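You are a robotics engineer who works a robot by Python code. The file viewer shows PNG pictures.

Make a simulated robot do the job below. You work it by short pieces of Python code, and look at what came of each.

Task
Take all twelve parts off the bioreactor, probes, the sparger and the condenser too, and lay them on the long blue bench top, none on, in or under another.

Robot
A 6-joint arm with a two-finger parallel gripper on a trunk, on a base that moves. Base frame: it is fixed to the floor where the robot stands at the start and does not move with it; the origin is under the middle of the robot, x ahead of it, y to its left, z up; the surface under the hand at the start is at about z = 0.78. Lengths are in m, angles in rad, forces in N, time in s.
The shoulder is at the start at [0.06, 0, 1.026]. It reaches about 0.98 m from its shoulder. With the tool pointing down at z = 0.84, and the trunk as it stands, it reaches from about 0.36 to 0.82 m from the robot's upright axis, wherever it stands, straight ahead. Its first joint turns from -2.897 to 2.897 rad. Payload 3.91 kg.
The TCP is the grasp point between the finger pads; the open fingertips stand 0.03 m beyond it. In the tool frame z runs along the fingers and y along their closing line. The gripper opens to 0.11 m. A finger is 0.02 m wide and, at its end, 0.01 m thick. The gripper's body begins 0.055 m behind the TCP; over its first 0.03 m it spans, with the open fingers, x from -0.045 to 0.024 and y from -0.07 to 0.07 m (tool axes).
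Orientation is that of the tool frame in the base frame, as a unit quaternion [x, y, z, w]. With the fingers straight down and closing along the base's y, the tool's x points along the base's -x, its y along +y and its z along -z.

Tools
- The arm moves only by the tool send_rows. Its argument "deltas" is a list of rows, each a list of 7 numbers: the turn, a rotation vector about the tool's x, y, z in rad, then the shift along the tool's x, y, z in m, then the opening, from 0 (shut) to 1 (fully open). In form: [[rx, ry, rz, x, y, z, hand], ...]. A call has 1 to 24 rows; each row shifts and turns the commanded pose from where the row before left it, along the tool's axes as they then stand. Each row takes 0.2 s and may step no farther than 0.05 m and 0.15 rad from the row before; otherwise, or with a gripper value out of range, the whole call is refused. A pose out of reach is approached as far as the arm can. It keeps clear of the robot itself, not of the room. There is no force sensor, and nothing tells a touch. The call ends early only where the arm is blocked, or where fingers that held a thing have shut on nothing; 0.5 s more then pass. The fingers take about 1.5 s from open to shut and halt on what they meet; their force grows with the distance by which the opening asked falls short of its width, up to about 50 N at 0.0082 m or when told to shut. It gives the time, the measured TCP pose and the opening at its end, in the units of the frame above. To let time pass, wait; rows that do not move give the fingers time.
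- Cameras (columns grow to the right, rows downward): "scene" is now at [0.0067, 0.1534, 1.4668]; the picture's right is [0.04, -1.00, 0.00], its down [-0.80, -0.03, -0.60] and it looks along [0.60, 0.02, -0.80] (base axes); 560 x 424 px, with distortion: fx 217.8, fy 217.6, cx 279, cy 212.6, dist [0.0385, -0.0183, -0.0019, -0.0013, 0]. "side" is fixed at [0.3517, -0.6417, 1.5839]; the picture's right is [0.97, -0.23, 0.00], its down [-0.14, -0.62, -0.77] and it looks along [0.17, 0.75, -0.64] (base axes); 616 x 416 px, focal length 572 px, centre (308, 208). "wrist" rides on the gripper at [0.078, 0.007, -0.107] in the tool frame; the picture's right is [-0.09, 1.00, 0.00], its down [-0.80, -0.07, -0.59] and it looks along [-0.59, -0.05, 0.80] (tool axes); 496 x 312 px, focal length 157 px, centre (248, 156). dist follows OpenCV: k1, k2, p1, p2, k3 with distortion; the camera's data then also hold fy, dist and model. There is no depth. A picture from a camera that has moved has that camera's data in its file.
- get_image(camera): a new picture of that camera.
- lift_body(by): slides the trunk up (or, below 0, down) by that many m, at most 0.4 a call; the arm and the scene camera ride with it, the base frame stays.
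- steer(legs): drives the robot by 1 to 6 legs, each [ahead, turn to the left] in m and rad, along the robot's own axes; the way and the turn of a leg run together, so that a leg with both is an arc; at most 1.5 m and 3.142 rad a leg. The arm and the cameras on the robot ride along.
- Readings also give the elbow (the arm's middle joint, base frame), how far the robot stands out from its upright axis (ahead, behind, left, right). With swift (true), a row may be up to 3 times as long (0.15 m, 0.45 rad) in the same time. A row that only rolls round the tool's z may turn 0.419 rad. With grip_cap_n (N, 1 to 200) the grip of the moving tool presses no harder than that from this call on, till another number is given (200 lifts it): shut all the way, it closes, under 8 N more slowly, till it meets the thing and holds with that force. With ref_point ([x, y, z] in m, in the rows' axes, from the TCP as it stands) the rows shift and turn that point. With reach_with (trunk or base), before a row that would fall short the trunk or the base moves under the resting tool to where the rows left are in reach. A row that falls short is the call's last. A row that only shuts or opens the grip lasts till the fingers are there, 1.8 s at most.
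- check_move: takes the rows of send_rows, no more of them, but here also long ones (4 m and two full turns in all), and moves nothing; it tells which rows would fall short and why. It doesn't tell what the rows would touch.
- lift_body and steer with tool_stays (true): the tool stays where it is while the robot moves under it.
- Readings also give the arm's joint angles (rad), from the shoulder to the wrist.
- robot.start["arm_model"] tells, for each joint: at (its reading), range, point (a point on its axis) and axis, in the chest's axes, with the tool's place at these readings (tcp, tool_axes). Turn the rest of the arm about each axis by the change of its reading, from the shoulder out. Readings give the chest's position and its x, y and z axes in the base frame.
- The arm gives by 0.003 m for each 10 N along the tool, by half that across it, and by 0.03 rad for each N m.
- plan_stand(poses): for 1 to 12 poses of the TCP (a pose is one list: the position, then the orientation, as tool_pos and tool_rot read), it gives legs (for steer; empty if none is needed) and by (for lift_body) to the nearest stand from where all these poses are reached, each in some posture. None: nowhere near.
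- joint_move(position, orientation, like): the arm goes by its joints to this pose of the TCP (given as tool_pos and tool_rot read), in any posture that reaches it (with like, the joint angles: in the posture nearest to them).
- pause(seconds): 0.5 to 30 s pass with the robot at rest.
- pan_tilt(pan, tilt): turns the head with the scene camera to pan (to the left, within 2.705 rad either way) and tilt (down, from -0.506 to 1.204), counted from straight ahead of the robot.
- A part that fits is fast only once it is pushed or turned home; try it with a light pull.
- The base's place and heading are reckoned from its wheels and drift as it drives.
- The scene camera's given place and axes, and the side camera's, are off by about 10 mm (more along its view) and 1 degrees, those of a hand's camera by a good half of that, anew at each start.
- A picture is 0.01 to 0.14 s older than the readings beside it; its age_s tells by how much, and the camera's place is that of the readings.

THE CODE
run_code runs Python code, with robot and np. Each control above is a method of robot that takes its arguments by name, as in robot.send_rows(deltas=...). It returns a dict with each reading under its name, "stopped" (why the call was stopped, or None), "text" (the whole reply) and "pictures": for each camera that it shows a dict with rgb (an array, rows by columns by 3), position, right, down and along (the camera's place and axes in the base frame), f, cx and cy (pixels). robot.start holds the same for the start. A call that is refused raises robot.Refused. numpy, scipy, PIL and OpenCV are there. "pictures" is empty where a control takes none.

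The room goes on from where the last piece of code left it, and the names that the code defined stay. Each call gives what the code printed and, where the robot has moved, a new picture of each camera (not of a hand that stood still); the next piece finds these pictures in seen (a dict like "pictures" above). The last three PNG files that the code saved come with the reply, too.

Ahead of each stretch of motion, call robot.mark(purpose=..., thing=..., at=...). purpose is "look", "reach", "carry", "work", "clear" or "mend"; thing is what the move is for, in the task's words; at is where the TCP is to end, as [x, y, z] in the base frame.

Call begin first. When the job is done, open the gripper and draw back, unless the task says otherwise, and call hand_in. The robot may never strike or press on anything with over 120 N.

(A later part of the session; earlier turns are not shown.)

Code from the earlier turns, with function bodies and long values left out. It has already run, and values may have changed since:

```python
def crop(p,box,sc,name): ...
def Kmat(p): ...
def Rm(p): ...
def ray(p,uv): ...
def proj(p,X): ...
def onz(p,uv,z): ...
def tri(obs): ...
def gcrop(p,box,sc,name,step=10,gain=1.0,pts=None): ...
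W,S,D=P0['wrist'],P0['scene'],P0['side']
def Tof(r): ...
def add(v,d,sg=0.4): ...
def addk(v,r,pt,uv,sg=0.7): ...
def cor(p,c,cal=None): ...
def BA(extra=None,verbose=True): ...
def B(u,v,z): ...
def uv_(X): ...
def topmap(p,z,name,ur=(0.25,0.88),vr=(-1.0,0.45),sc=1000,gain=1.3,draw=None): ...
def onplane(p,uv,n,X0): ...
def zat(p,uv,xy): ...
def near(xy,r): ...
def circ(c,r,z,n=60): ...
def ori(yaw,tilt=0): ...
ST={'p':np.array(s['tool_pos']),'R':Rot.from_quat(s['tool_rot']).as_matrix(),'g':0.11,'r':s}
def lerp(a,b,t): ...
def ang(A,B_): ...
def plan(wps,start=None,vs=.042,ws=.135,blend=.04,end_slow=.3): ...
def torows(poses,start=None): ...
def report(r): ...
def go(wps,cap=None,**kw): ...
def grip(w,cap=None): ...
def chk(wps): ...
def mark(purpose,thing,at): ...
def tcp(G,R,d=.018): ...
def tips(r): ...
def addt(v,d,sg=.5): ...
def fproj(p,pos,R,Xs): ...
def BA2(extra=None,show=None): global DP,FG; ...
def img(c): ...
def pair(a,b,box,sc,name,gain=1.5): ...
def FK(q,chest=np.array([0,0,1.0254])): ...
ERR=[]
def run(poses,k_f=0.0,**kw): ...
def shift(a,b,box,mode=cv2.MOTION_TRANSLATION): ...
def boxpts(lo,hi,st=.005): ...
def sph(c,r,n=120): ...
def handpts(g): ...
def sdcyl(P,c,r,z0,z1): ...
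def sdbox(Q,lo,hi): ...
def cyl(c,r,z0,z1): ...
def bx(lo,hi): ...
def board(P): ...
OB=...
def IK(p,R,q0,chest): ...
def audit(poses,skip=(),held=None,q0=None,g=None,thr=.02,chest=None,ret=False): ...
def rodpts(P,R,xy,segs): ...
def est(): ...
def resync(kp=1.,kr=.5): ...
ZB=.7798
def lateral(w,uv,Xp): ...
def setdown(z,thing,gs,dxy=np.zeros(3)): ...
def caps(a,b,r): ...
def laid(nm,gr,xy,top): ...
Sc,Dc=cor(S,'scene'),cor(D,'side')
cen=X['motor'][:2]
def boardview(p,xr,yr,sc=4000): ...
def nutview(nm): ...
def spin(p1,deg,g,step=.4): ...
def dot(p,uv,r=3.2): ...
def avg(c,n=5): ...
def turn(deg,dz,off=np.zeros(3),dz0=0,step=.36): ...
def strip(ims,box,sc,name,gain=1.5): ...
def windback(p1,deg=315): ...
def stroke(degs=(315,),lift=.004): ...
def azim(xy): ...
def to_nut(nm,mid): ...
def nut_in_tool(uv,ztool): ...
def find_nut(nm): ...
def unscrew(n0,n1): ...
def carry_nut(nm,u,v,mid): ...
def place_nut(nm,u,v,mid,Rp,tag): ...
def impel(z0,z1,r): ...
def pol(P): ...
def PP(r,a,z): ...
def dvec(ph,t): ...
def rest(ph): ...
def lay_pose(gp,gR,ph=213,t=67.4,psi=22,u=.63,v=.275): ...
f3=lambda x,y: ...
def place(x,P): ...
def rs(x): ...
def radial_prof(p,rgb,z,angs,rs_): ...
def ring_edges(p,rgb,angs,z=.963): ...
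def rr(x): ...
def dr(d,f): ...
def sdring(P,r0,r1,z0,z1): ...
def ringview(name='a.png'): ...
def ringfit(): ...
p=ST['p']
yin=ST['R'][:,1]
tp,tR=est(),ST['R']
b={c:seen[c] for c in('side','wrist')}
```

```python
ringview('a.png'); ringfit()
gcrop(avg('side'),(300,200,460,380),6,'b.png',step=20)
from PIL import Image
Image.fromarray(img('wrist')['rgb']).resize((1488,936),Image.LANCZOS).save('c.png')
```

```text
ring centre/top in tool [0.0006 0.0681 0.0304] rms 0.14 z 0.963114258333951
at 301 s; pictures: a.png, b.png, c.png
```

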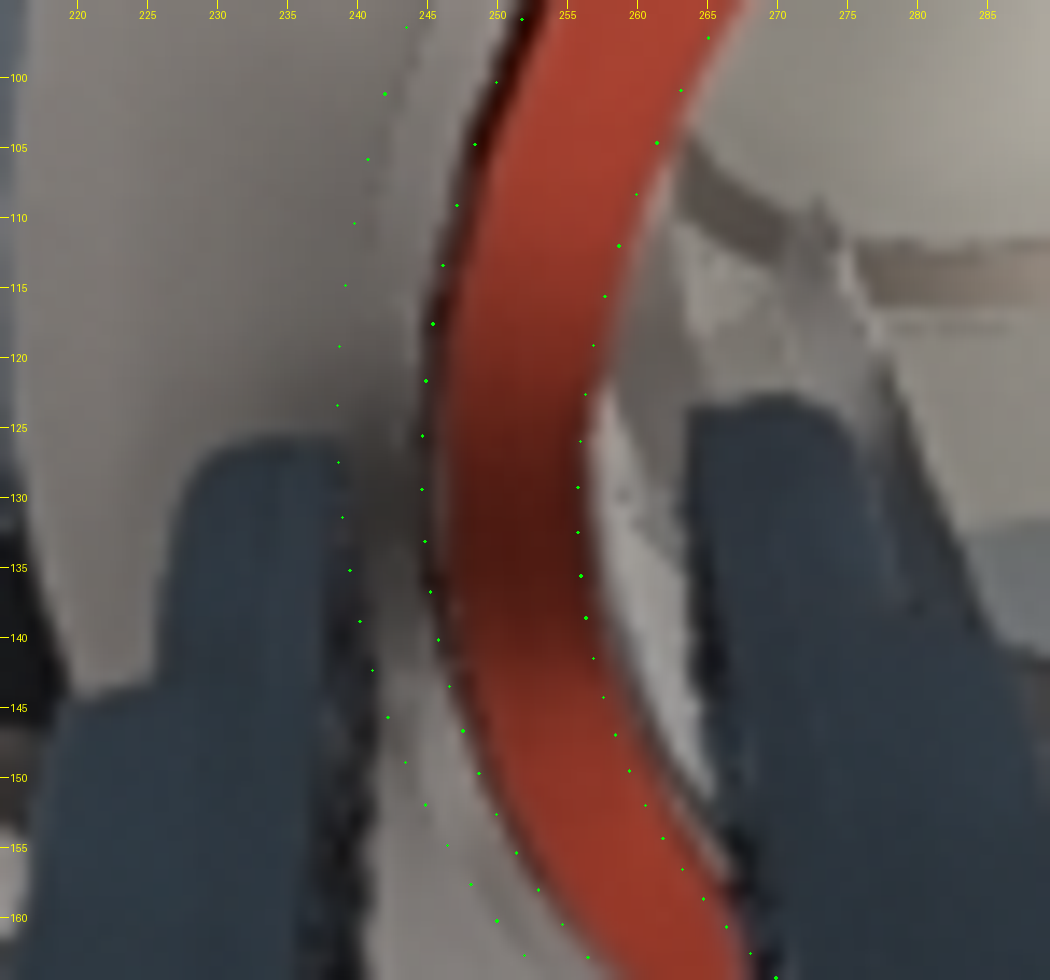

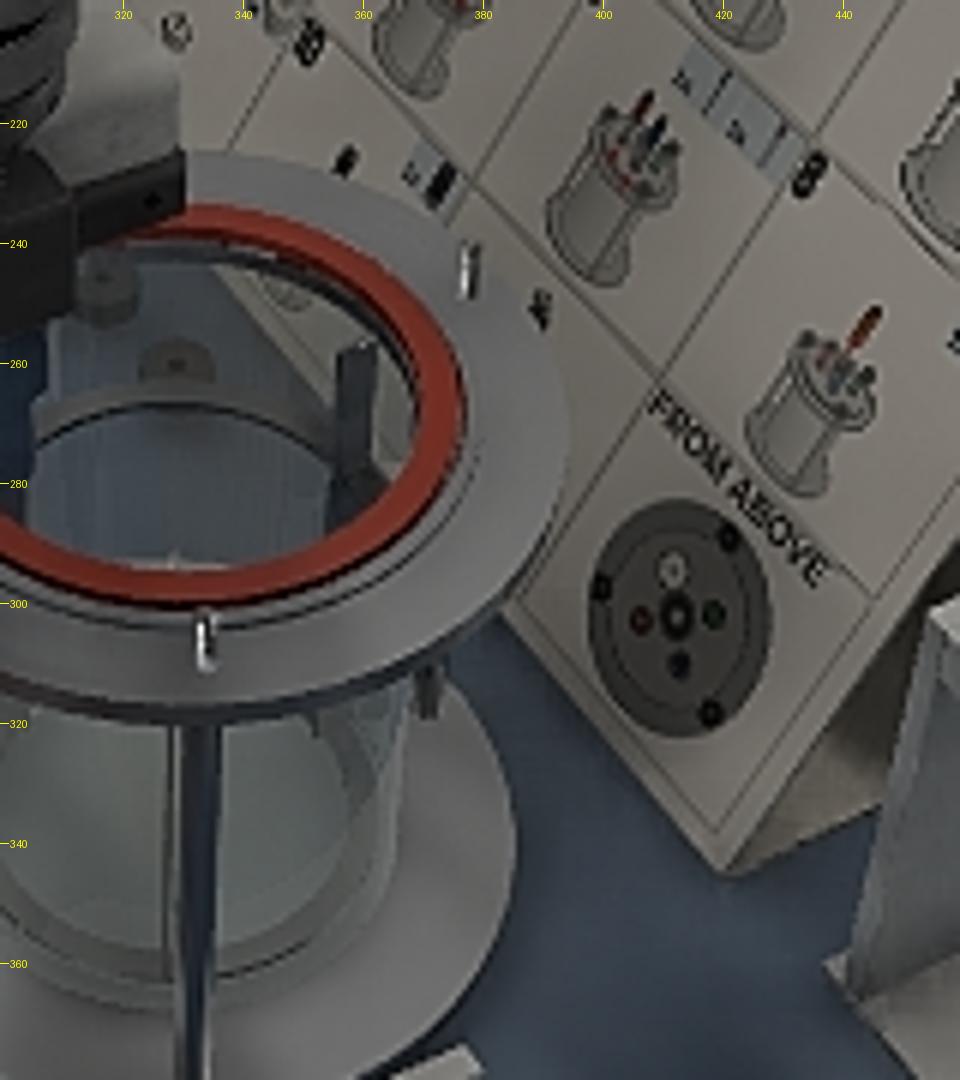

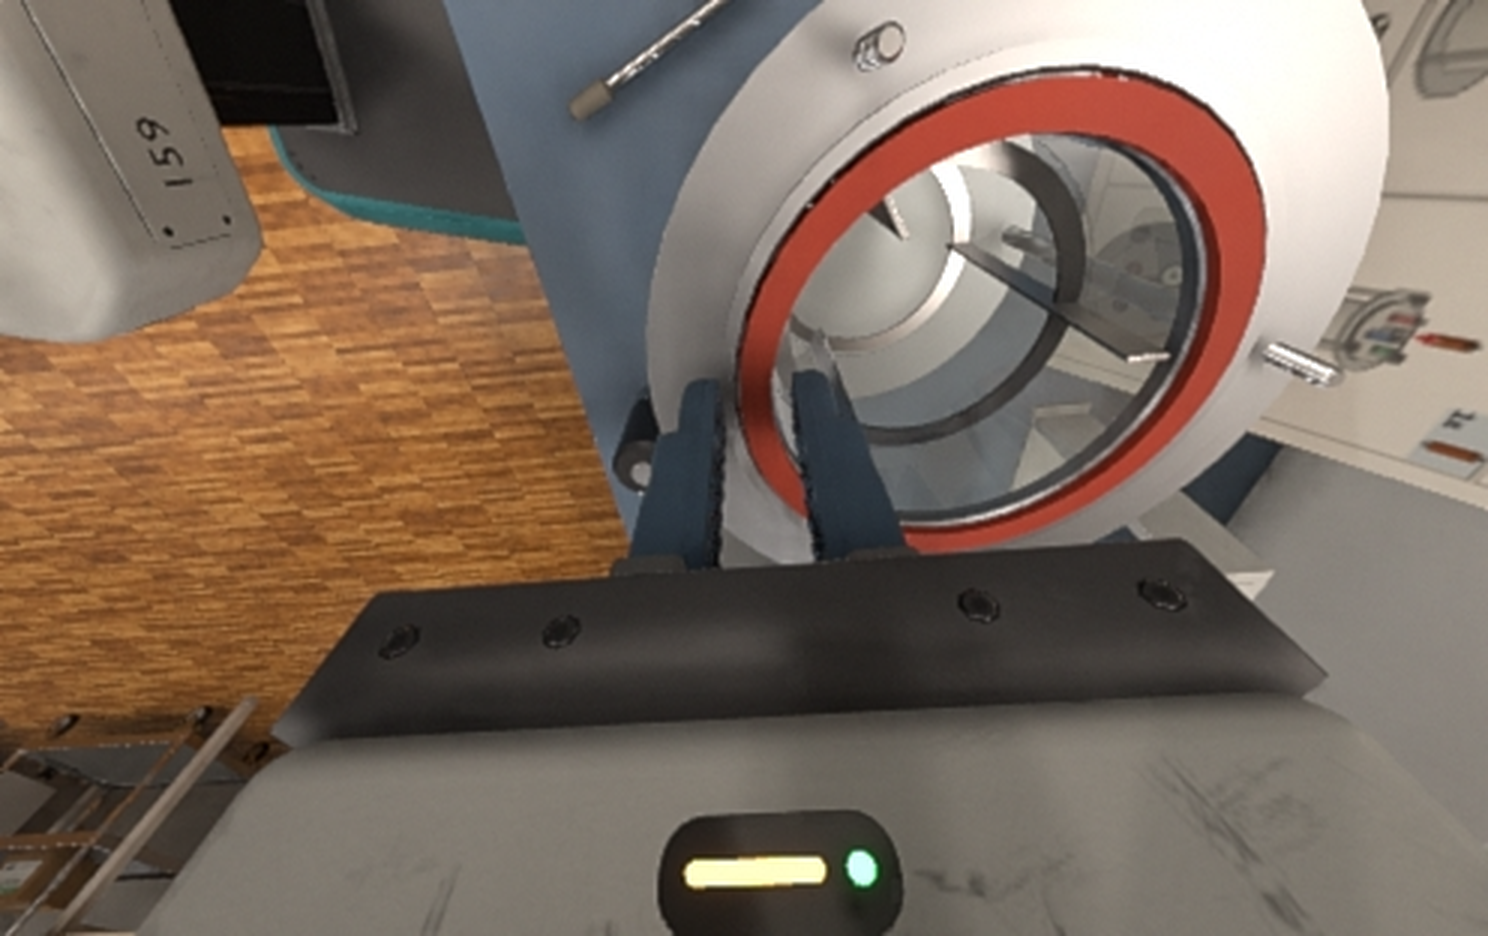

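```python
E_=np.array(ERR)*1e3
print(len(E_)); print(np.percentile(np.abs(E_[:,:3]),[50,75,90,95,100],axis=0).round(1))
for i,e in enumerate(E_): 
    if i>len(E_)-45: print(i,e.round(1))
```

```text
128
[[1.  0.9 1.3]
 [1.9 1.5 2.3]
 [2.9 2.3 3.7]
 [3.5 2.7 5.7]
 [4.9 4.3 7.6]]
84 [ 1.2  0.1 -1.1 -1.8 -2.2 -7.7]
85 [-0.  -0.2 -4.1 -4.4 -0.7 -3.2]
86 [ -0.7   2.1  -0.8  -1.8  -2.2 -13.7]
87 [-0.7  1.1 -0.2 -5.8 -2.6 -7.7]
88 [-2.2  0.  -3.9 -5.7  1.8 -7.6]
89 [ 0.4  1.4 -1.5 -2.  -0.2 -9.7]
90 [ 0.5  0.2 -0.4 -3.8 -2.4 -9.7]
91 [ 0.5  1.7 -0.9  0.   0.  -5.7]
92 [ 1.3  1.9 -1.8  0.   0.  -9.5]
93 [ 2.2  1.6  1.2 -3.5 -4.5 -2.2]
94 [ 1.1 -0.   1.2 -3.2 -6.5 -2.2]
95 [  1.6  -0.4   1.    2.7  -5.7 -10.4]
96 [-1.4  0.1 -1.8  1.5  2.4 -1. ]
97 [ 0.6 -0.6 -1.4  1.5  2.4 -1. ]
98 [ 0.8 -0.  -0.6 -4.8  3.  -3.4]
99 [ 0.8 -0.2 -2.  -5.2  5.  -2.9]
100 [ 1.1 -1.6 -1.  -0.9  3.9 -7.3]
101 [ 0.6  1.3 -0.  -0.4  2.  -3.4]
102 [-0.6 -0.4 -0.9 -6.6 -2.9 -9.2]
103 [-0.8 -2.5 -1.8  0.9 -3.9 -7.3]
104 [ 0.1 -0.7 -0.1  2.4 -1.5 -7.3]
105 [  0.9  -0.9  -1.3  -5.2   5.  -11.1]
106 [  1.   -0.3   1.   -2.4   1.5 -13.6]
107 [ 0.6  0.6  0.   2.   0.4 -3.4]
108 [-1.9 -0.7 -3.3 -4.3 -1.3 -0.9]
109 [-0.2 -0.  -1.6 -2.  -0.4 -7.3]
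110 [-0.7  0.9  1.  -0.4  2.  -7.3]
111 [ 1.1 -0.7 -0.4 -4.3 -1.3 -5.2]
112 [ 0.7 -1.9  0.1 -4.3 -1.3 -5.2]
113 [ 0.5  1.   1.5 -3.9 -0.9 -2.1]
114 [ 1.4  2.7  2.5 -1.9 -0.5 -9.9]
115 [ 2.   1.3  1.5 -2.4  1.5 -9.9]
116 [-1.6 -0.4 -2.1 -2.2  4.2 -2.9]
117 [ 0.  -0.2 -1.6 -1.9  2.3 -2.8]
118 [ 0.  -0.3 -1.7  0.8 -1.6 -3.5]
119 [-1.9 -0.8 -1.6 -0.2 -3.8 -1. ]
120 [-3.5  1.3 -1.3 -0.2 -3.8 -1. ]
121 [ 1.3 -1.4  0.2 -4.9 16.9  1.7]
122 [ 1.9 -1.  -0.2  0.9  3.1  2.7]
123 [ 3.2 -0.8 -0.6  0.3  1.1  4.4]
124 [ 0.2 -0.3 -2.3  3.2 -2.5 -6.2]
125 [-1.9 -1.3  2.6  1.9 -4.  -6.2]
126 [-3.6 -0.9  2.4  1.9 -4.  -6.2]
127 [-4.1 -0.9  4.6  0.3 -2.8 -3.4]
at 301 s; pictures: none, as the robot has not moved
```

```python
pa=est()
mark('reach','seal ring',pa)
tgt=pa+np.array([0.0003,0.0002,-0.0008])
b=img('wrist')
run([(tgt,ST['R'],ST['g']),(tgt,ST['R'],0.0)],grip_cap_n=25)
print(est())
ringview('a.png'); ringfit(); print(shift(D,img('side'),(290,345,385,385)))
```

```text
t 302.0 pos [ 0.4522 -0.0562  0.9915] err mm [-2.   0.6 -1. ] rot err [-0.003 -0.    -0.005] grip 0.0092 stopped None q [0.141, 0.143, 0.0, 2.155, -0.003, 0.843, 1.19] chest z 1.0257
[ 0.4523 -0.056   0.9926]
ring centre/top in tool [-0.0001  0.0689  0.0282] rms 0.1 z 0.963232696210906
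(array([ 0.07, -0.04]), 0.948)
at 302 s; pictures: scene, wrist, side, a.png
```

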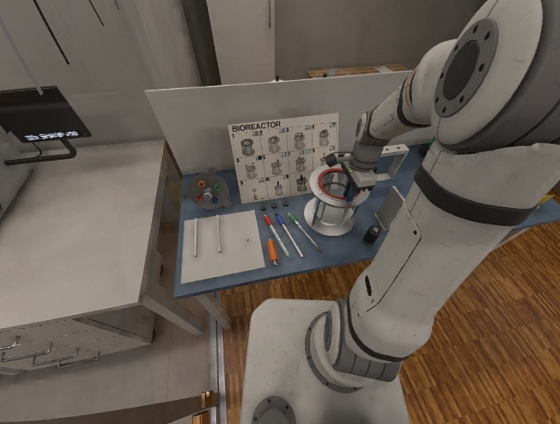

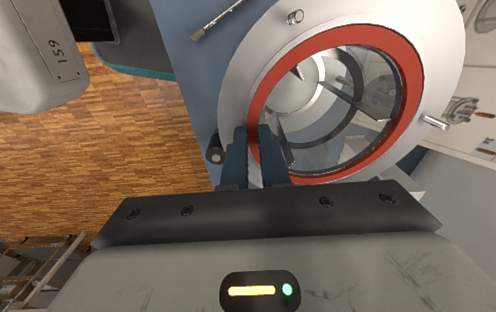

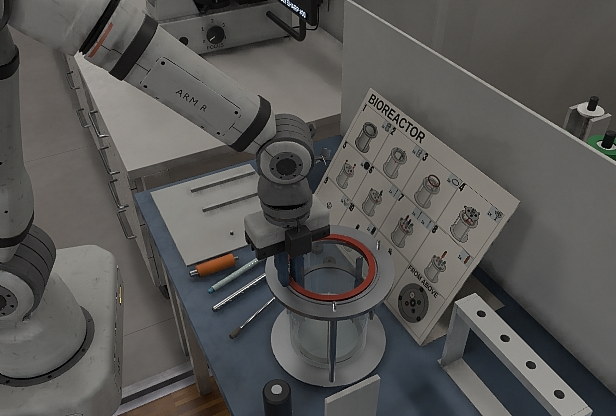

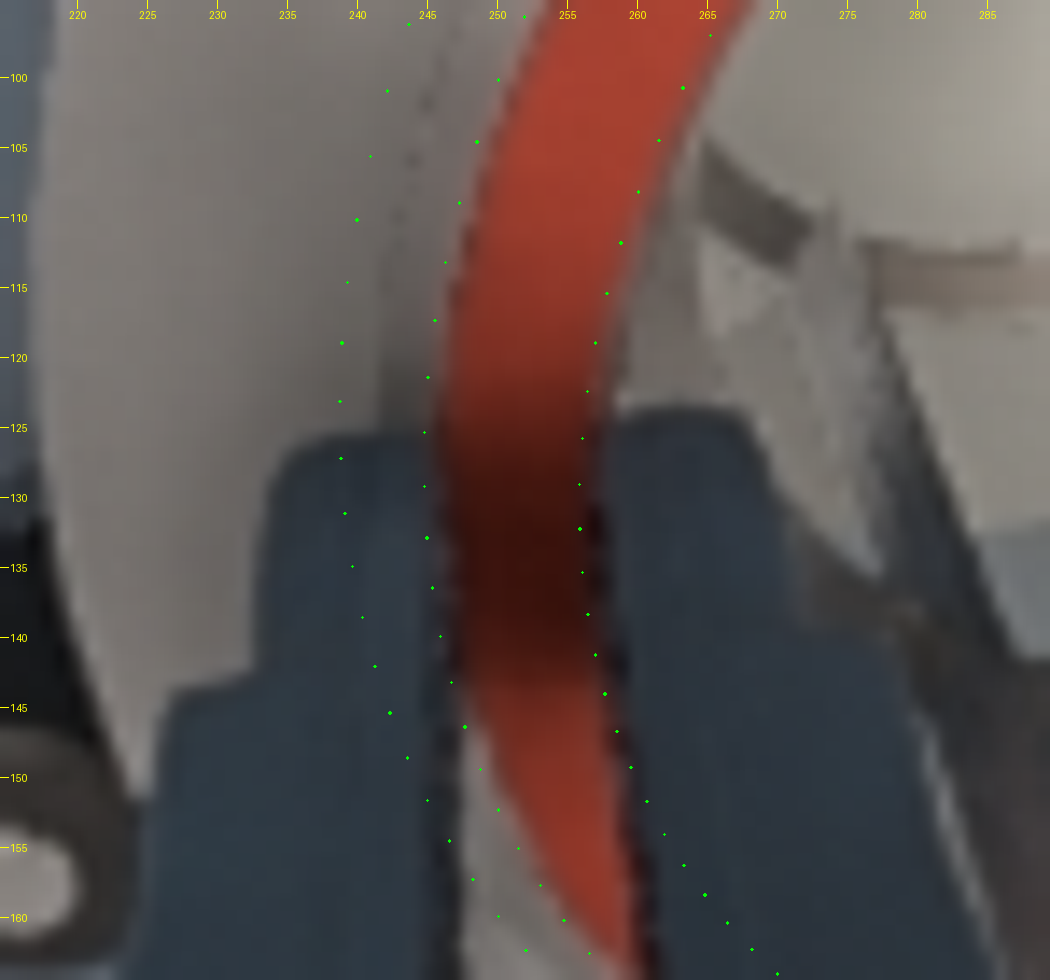

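```python
mark('carry','seal ring',B(.328,-.568,.811))
go([(ST['p']+[-0.001,0,.012],None,None)],vs=.005)
print(est()); ringview('a.png')
try: ringfit()
except Exception as e: print(e)
print(shift(D,img('side'),(290,345,385,385)))
gcrop(avg('side'),(250,220,410,340),7,'b.png',step=20)
```

```text
t 303.5 pos [ 0.4507 -0.0564  1.0035] err mm [-2.5  0.4 -1. ] rot err [-0.003  0.002 -0.003] grip 0.0091 stopped None q [0.141, 0.124, 0.0, 2.145, -0.003, 0.873, 1.19] chest z 1.0257
[ 0.4509 -0.056   1.0039]
ring centre/top in tool [0.0013 0.0729 0.0339] rms 0.65 z 0.9693187455003558
(array([ 0.1 , -0.03]), 0.952)
at 303 s; pictures: scene, wrist, side, a.png, b.png
```

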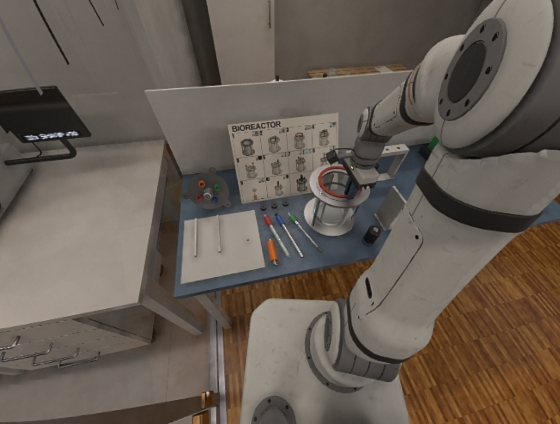

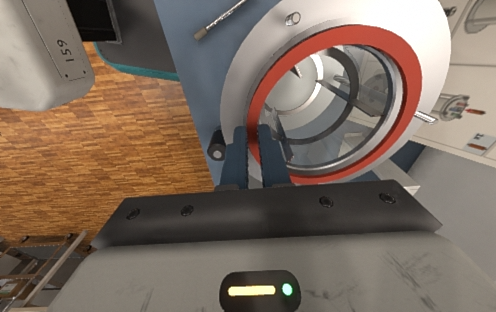

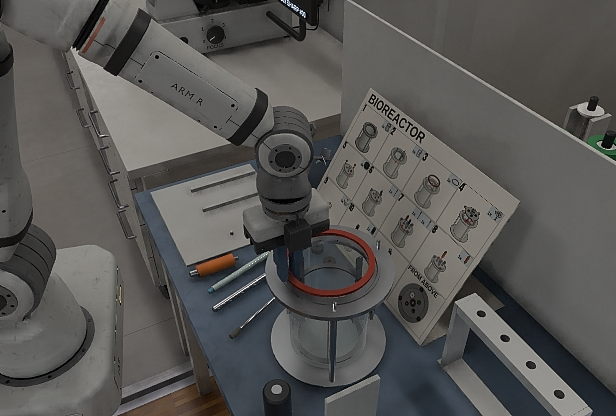

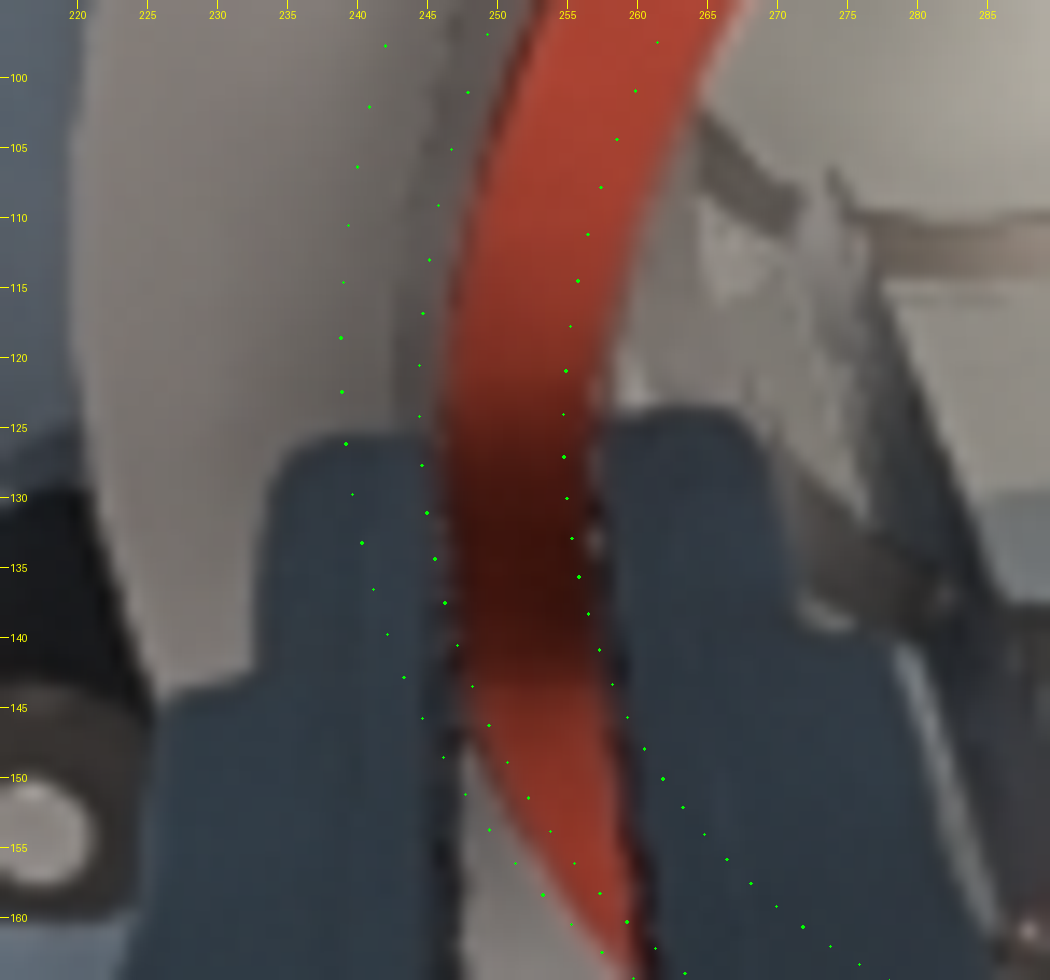

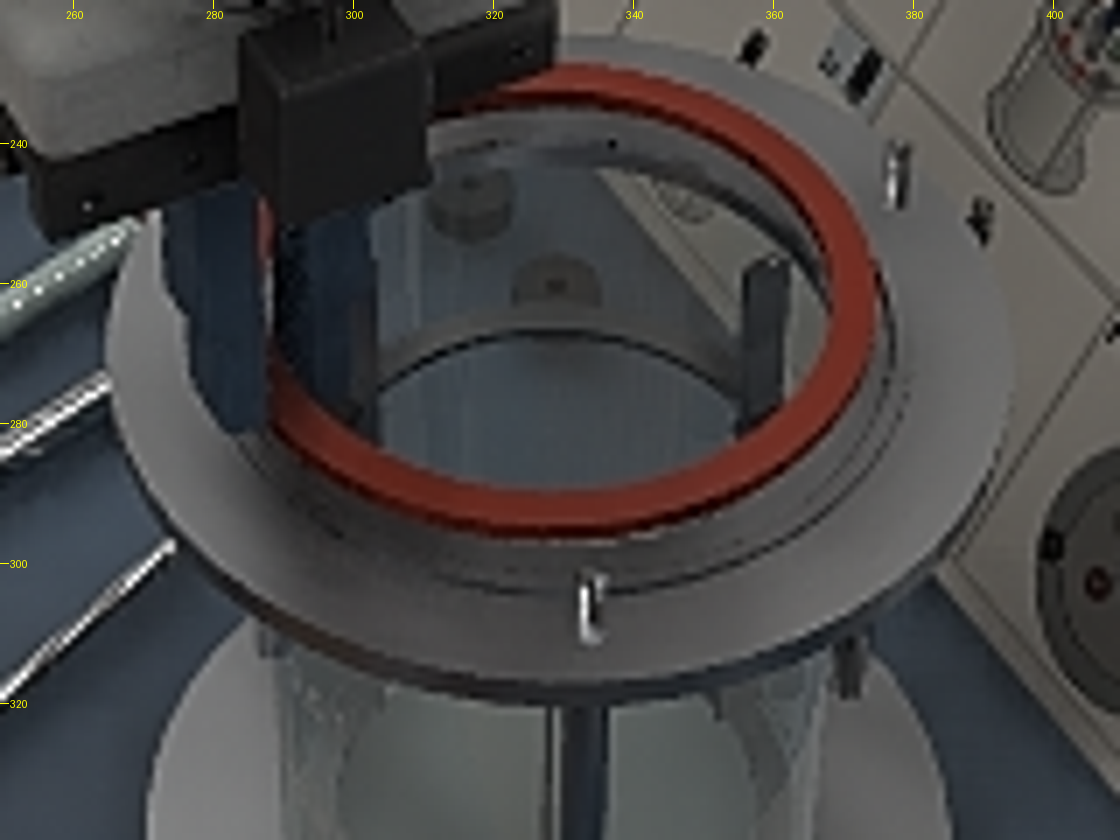

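```python
R=ST['R']
th=np.linspace(0,2*np.pi,40,endpoint=False)
ringpts=np.c_[.072*np.cos(th),.067+.072*np.sin(th),np.full(40,.033)]
P1=ST['p']+[0,0,.045]
P2=B(.328,-.568,1.03)
P3=B(.328,-.568,.85)
wps=[(P1,None,None,.03),(P2,None,None,.05),(P3,None,None)]
poses=plan(wps,vs=.036)
q=audit(poses,skip=('ring',),held=ringpts,g=.01,thr=.04)
print(P3,np.hypot(*P3[:2]))
chk(wps+[(B(.328,-.568,.808),None,None)])
print(list(OB))
```

```text
20 rows; clear: [(('held', 'nutR'), (14.7), 0), (('held', 'nutB'), (14.8), 0), (('held', 'nutL'), (15.7), 0), (('held', 'bin'), (15.8), 18), (('held', 'ustand'), (16.2), 15), (('cam', 'ustand'), (23.8), 19), (('held', 'reactor'), (26.2), 0), (('fing', 'reactor'), (28.6), 0), (('held', 'bench'), (37.2), 19), (('fing', 'bench'), (39.6), 19)]
  ik err 0.0000 qmin [ 0.14  0.08  0.    1.4  -0.    0.84  0.46] qmax [0.87 0.81 0.   2.14 0.   1.15 1.19] maxstep [0.08 0.07 0.   0.1  0.   0.07 0.08]
[ 0.4569 -0.4706  0.85  ] 0.6559024317686282
every row is in reach
['bench', 'mat', 'wall', 'board', 'ustand', 'rack', 'bin', 'box', 'reactor', 'nutL', 'nutR', 'nutB', 'motor', 'filter', 'condL', 'redS', 'redH', 'blueS', 'blueH', 'greenS', 'greenH', 'nut1', 'nut2', 'nut3', 'ring', 'headplate']
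at 303 s; pictures: scene, wrist, side
```

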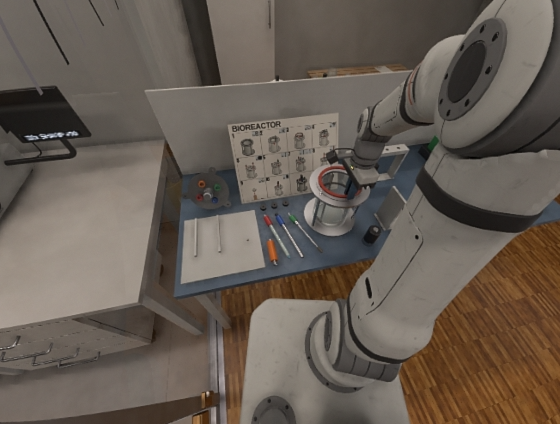

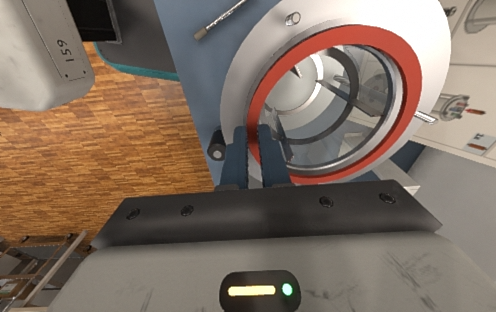

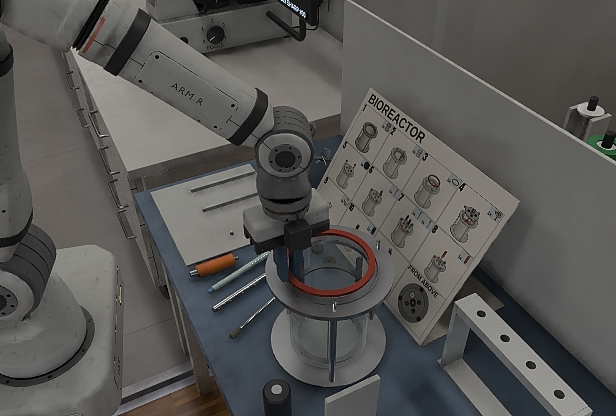

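```python
C=B(.395,-.568,0)
for yw in (-76,-66,-56):
    Rr=ori(yw,0); p=C-.067*Rr[:,1]; p[2]=.809
    print(yw,uv_(p),Rr[:,0].round(2)); audit([(p+[0,0,dz],Rr,.02) for dz in (.15,.1,.05,.02,0)],skip=('ring','bench'),held=ringpts,thr=.06)
topmap(cor(img('scene'),'scene'),ZB,'a.png',(.25,.8),(-.85,-.2),1500) 
```

```text
-76 [ 0.328  -0.5678  0.809 ] [-0.24  0.97  0.  ]
5 rows; clear: [(('held', 'ustand'), (16.0), 0), (('held', 'bin'), (16.0), 2), (('cam', 'ustand'), (16.6), 3), (('body', 'bin'), (50.8), 4), (('wrist', 'ustand'), (58.9), 4)]
  ik err 0.0000 qmin [ 0.14  0.12  0.    1.43 -0.    0.77  0.46] qmax [0.87 0.87 0.   2.14 0.   1.04 1.19] maxstep [0.73 0.54 0.   0.71 0.   0.17 0.73]
-66 [ 0.329  -0.5795  0.809 ] [-0.41  0.91  0.  ]
5 rows; clear: [(('held', 'ustand'), (16.0), 0), (('held', 'bin'), (16.0), 2), (('cam', 'ustand'), (32.1), 3), (('body', 'bin'), (45.2), 4)]
  ik err 0.0000 qmin [ 0.14  0.12  0.    1.38 -0.    0.79  0.28] qmax [0.88 0.9  0.   2.14 0.   1.07 1.19] maxstep [0.74 0.57 0.   0.76 0.   0.19 0.91]
-56 [ 0.332  -0.5908  0.809 ] [-0.56  0.83  0.  ]
5 rows; clear: [(('held', 'ustand'), (16.0), 0), (('held', 'bin'), (16.0), 2), (('body', 'bin'), (37.9), 4), (('cam', 'ustand'), (47.4), 4)]
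  ik err 0.0000 qmin [ 0.14  0.12  0.    1.33 -0.    0.82  0.1 ] qmax [0.88 0.92 0.   2.14 0.   1.09 1.19] maxstep [0.74 0.6  0.   0.81 0.   0.22 1.09]
at 303 s; pictures: a.png
```

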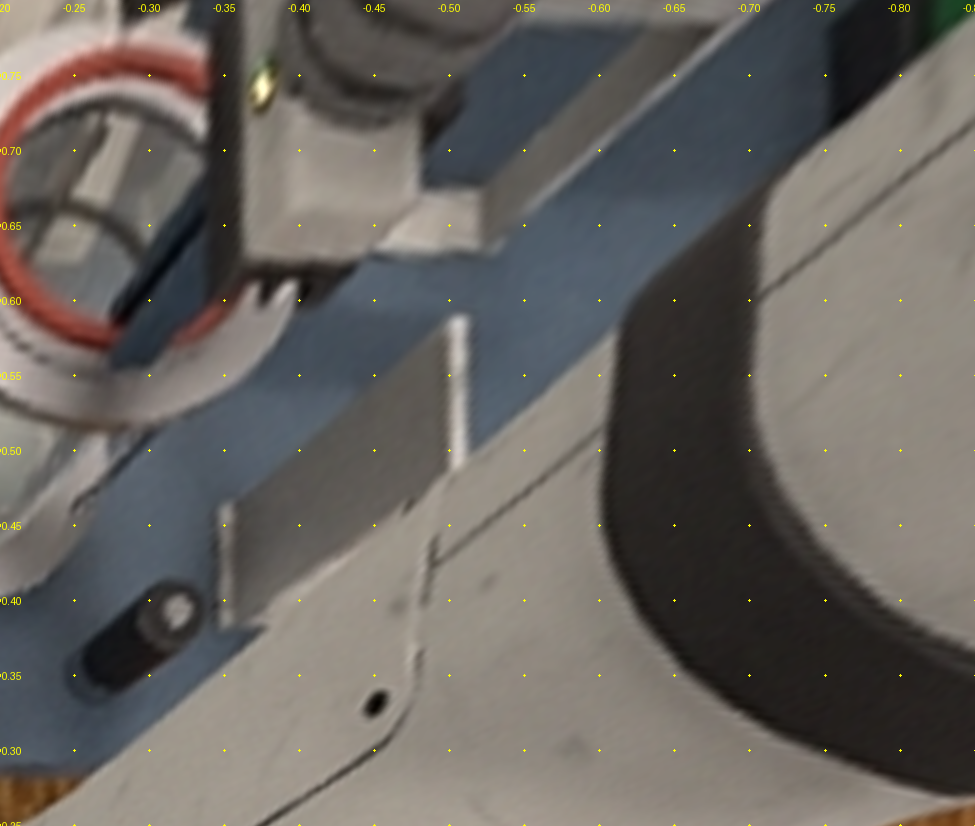

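```python
Rr=ori(-64,0); pS=C-.067*Rr[:,1]; pS[2]=.810
mark('carry','seal ring',pS)
wps=[(P1,None,None,.03),(pS+[0,0,.235],Rr,None,.04),(pS+[0,0,.18],Rr,None)]
poses=plan(wps,vs=.036)
audit(poses,skip=('ring',),held=ringpts,g=.01,thr=.04)
run(poses); print(est())
Wn=cor(img('wrist'),'wrist')
topmap(Wn,ZB,'a.png',(.25,.8),(-.85,-.3),1600)
Image.fromarray(img('wrist')['rgb']).resize((1488,936),Image.LANCZOS).save('c.png')
```

```text
17 rows; clear: [(('held', 'nutR'), (14.6), 0), (('held', 'nutB'), (14.8), 0), (('held', 'nutL'), (15.7), 0), (('held', 'ustand'), (23.4), 16), (('held', 'reactor'), (26.1), 0), (('fing', 'reactor'), (28.5), 0)]
  ik err 0.0000 qmin [ 0.14  0.08  0.    1.3  -0.    0.87  0.24] qmax [0.88 0.67 0.   2.14 0.   1.22 1.19] maxstep [0.08 0.07 0.   0.11 0.   0.06 0.1 ]
t 307.3 pos [ 0.4584 -0.4845  0.9887] err mm [-3.3 -0.9 -1.3] rot err [ 0.005  0.004 -0.005] grip 0.0091 stopped None q [0.881, 0.668, 0.0, 1.339, 0.0, 1.138, 0.237] chest z 1.0257
[ 0.4593 -0.4844  0.9891]
at 307 s; pictures: scene, wrist, side, a.png, c.png
```

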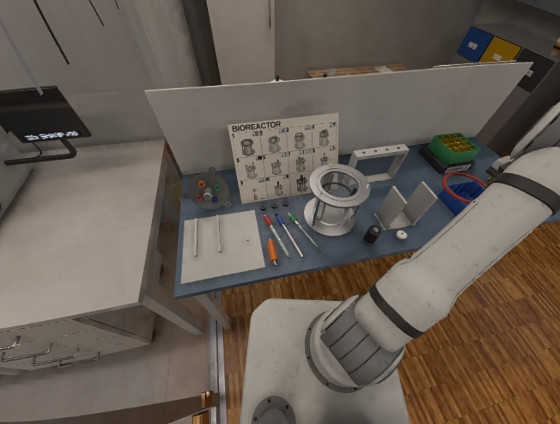

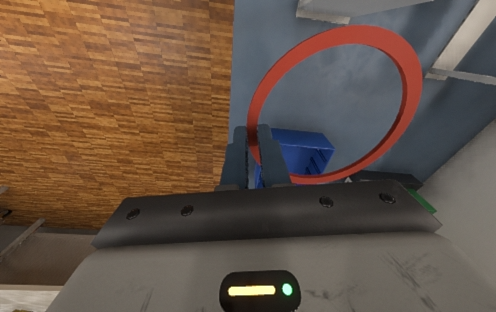

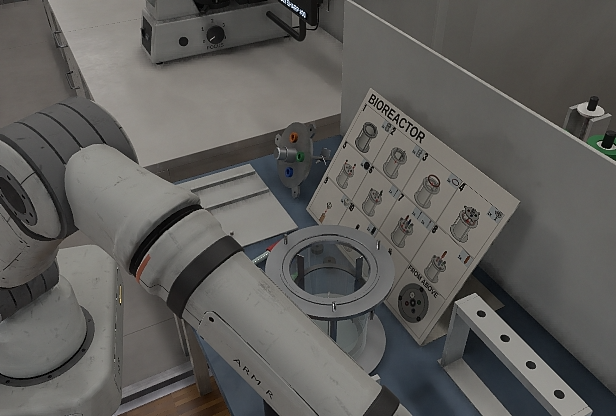

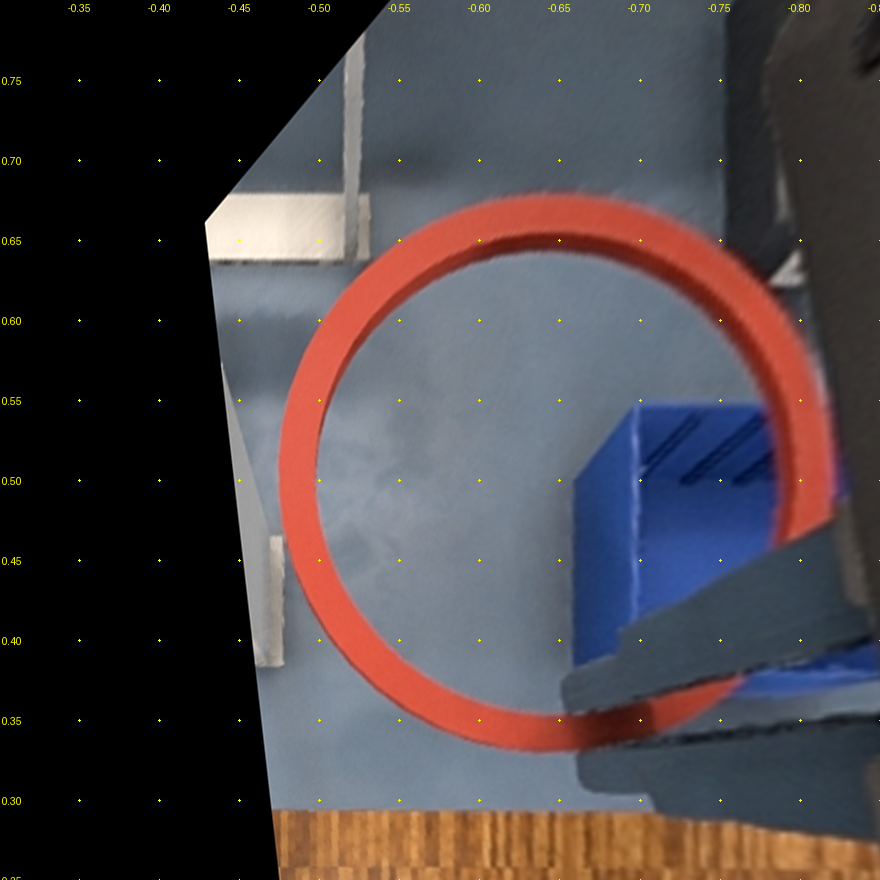

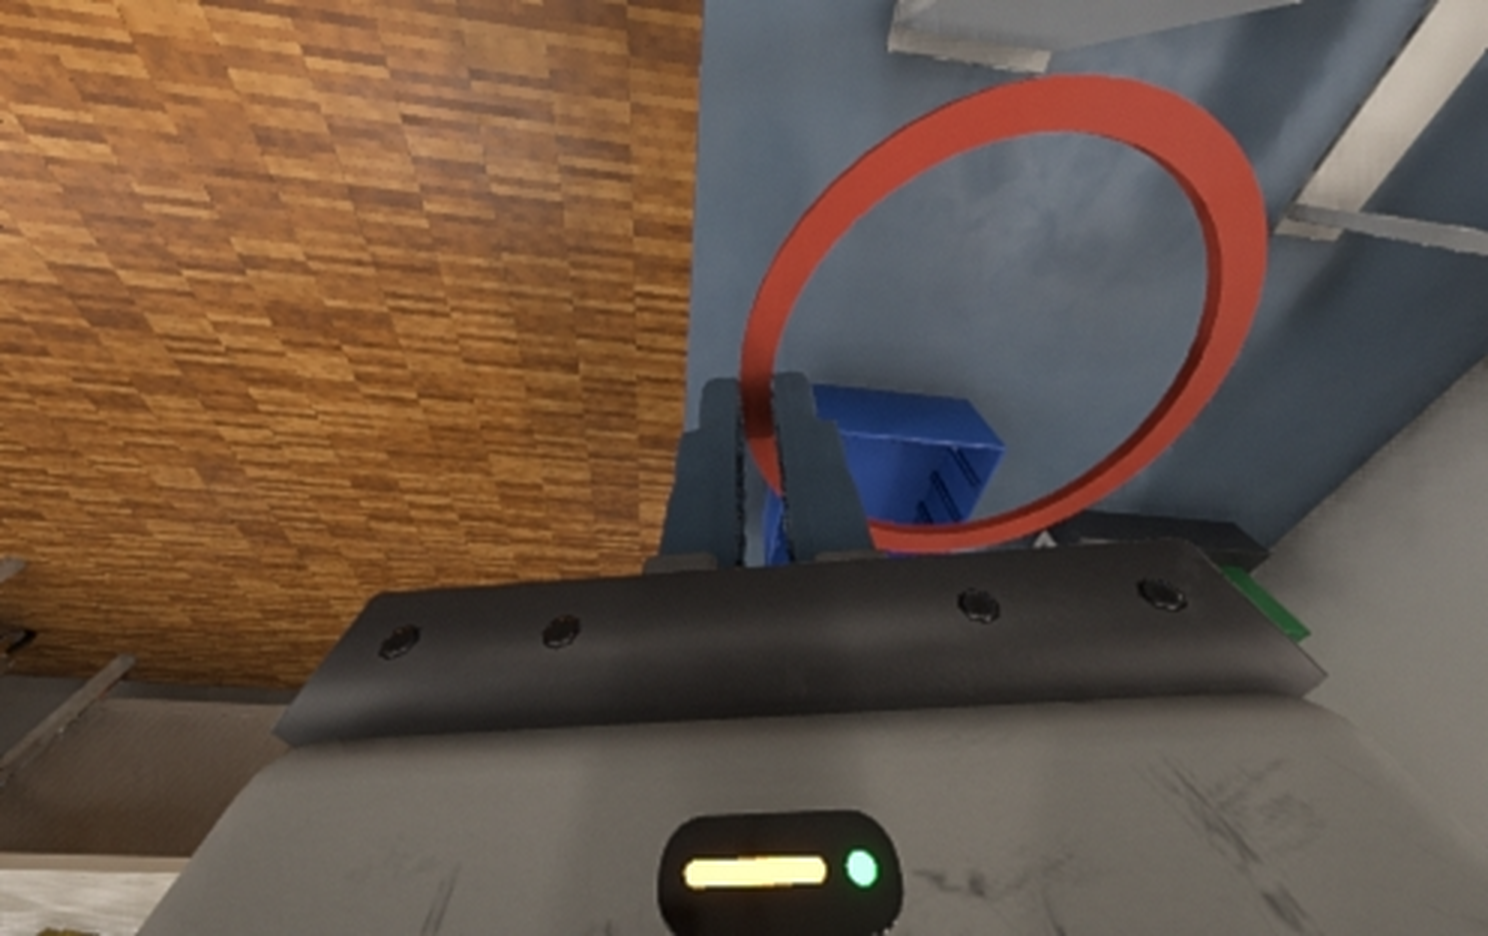

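```python
SIDE_free=cor(img('side'),'side'); SIDE_free['rgb']=avg('side')['rgb'] if isinstance(avg('side'),dict) else avg('side')
SCENE_free=cor(img('scene'),'scene'); SCENE_free['rgb']=avg('scene')['rgb'] if isinstance(avg('scene'),dict) else avg('scene')
go([(pS+[0.001,0,.012],Rr,None)],vs=.03,end_slow=.2); print(est(),uv_(est()))
Wn=cor(img('wrist'),'wrist')
topmap(Wn,ZB,'a.png',(.25,.6),(-.75,-.4),2500)
```

```text
t 309.6 pos [ 0.4597 -0.4838  0.8207] err mm [-3.  -0.2 -1.3] rot err [ 0.004  0.002 -0.005] grip 0.0091 stopped None q [0.881, 0.88, 0.0, 1.447, 0.0, 0.82, 0.239] chest z 1.0269
[ 0.4594 -0.4834  0.8211] [ 0.3273 -0.581   0.8211]
at 310 s; pictures: scene, wrist, side, a.png
```

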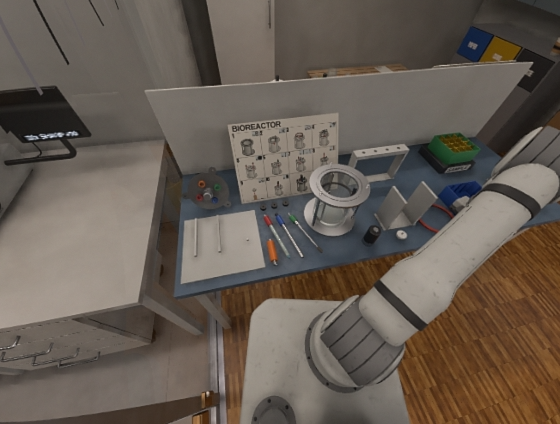

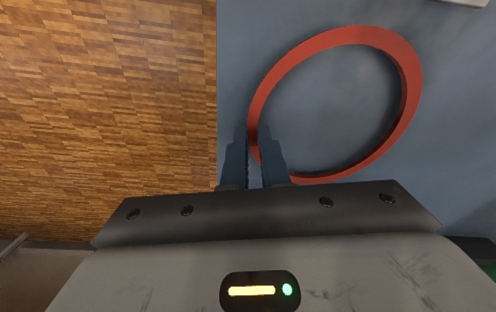

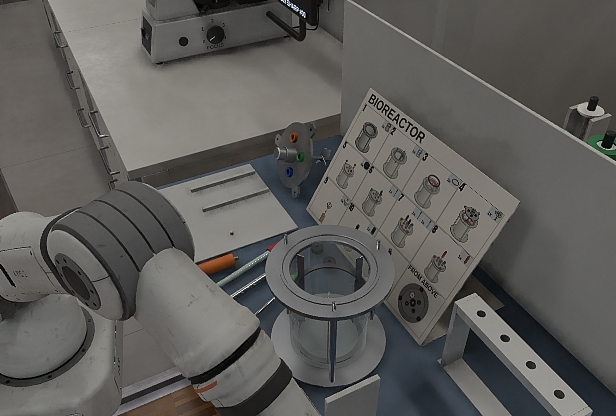

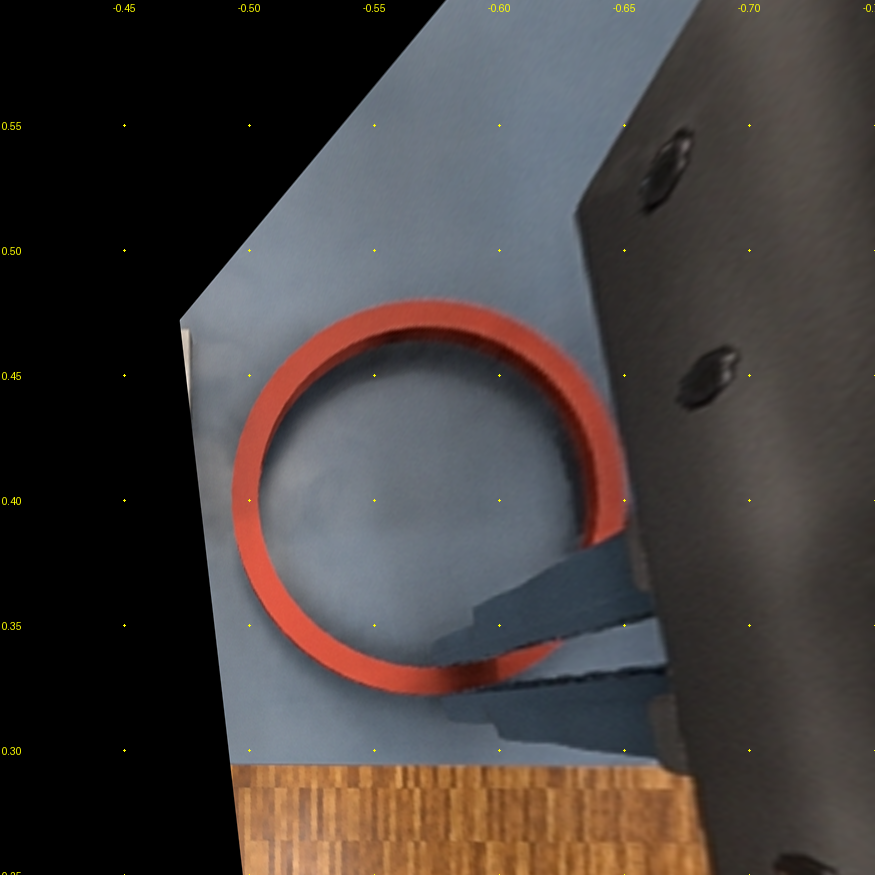

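```python
setdown(.8112,'seal ring',(0.022,))
print(est())
Wn=cor(img('wrist'),'wrist')
topmap(Wn,ZB+.004,'a.png',(.25,.6),(-.75,-.4),2500)
```

```text
t 310.6 pos [ 0.459  -0.4836  0.8128] err mm [-3.7 -0.   0.7] rot err [ 0.004  0.002 -0.005] grip 0.0091 stopped None q [0.88, 0.892, 0.0, 1.445, 0.0, 0.808, 0.239] chest z 1.027
z 0.8137151207015488 aim 0.8112
t 311.4 pos [ 0.4605 -0.4826  0.8097] err mm [-2.2  1.  -2.4] rot err [ 0.004  0.002 -0.005] grip 0.0223 stopped None q [0.88, 0.895, 0.0, 1.447, 0.0, 0.803, 0.239] chest z 1.0269
[ 0.4601 -0.4827  0.8109]
at 311 s; pictures: scene, wrist, side, b.png, a.png
```

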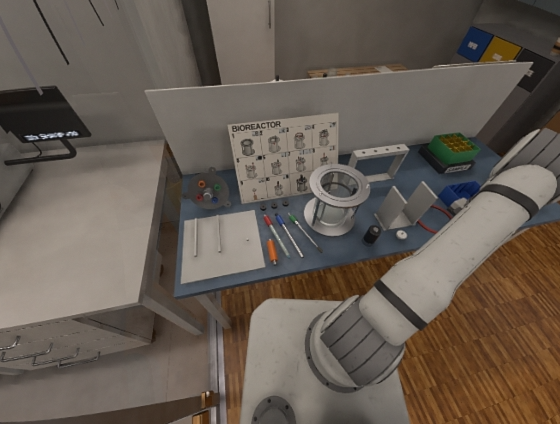

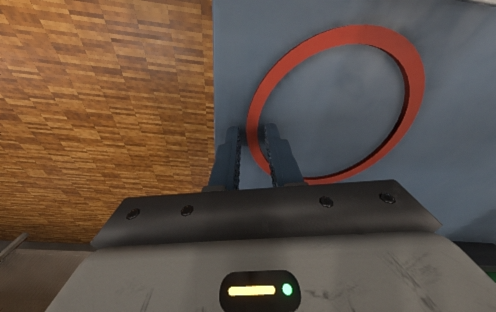

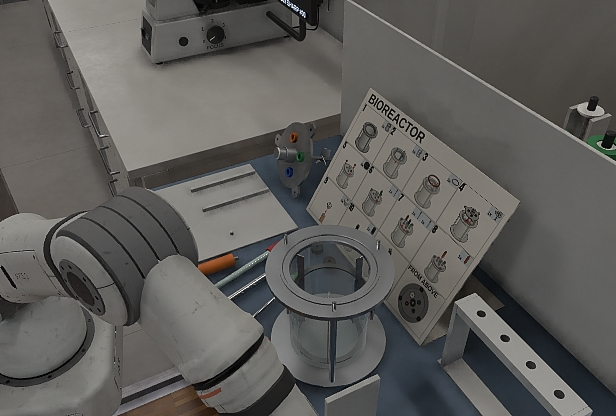

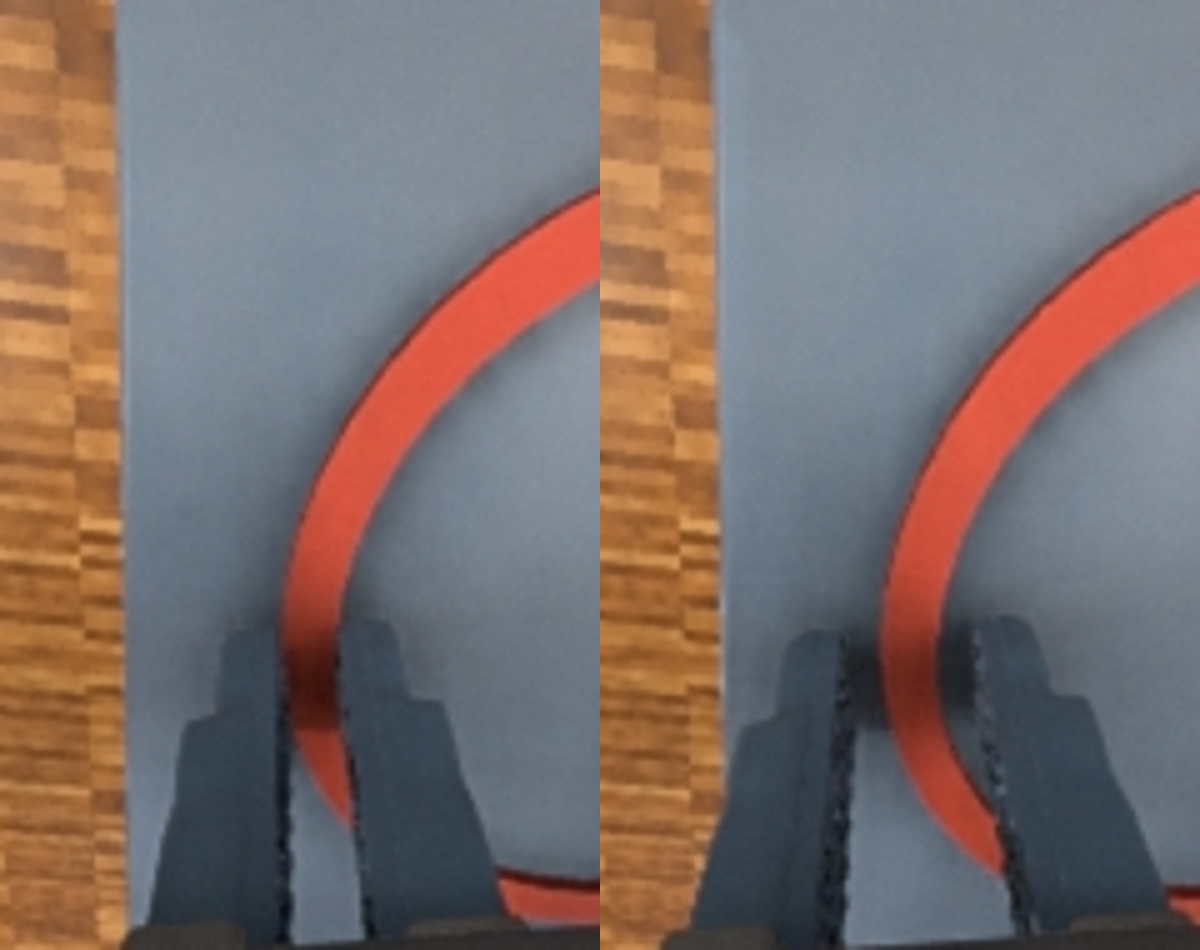

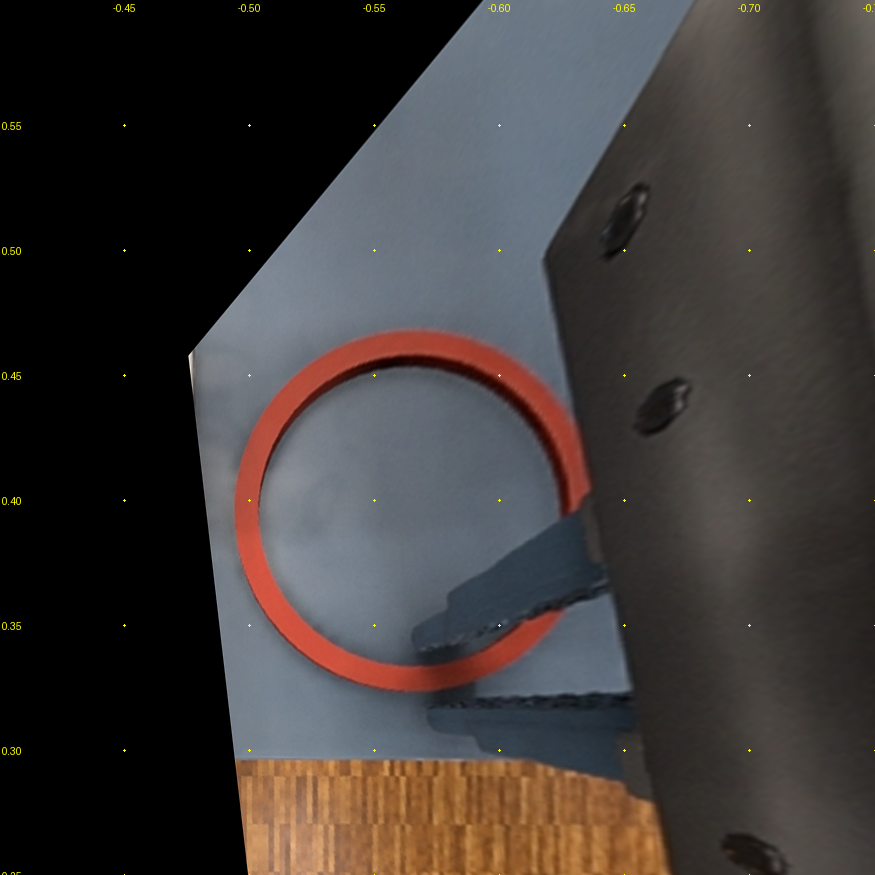

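```python
Sd=cor(img('side'),'side'); Sn=cor(img('scene'),'scene')
def cagepts(c=cen,dz=0,a0=(134,14,-106)):
    P=[]
    for a in a0:
        for r in (.047,.060):
            for z in (.954,.907,.797):
                P.append(np.r_[c[0]+r*np.cos(np.radians(a)),c[1]+r*np.sin(np.radians(a)),z+dz])
    return np.array(P)
gcrop(avg('side'),(260,220,400,395),7,'a.png',step=10,gain=1.7,pts=proj(Sd,cagepts()))
gcrop(avg('scene'),(300,158,376,240),13,'b.png',step=10,gain=1.3,pts=proj(Sn,cagepts()))
gcrop(avg('side'),(345,110,450,215),10,'c.png',step=10,gain=1.7)
```

```text
at 311 s; pictures: a.png, b.png, c.png
```

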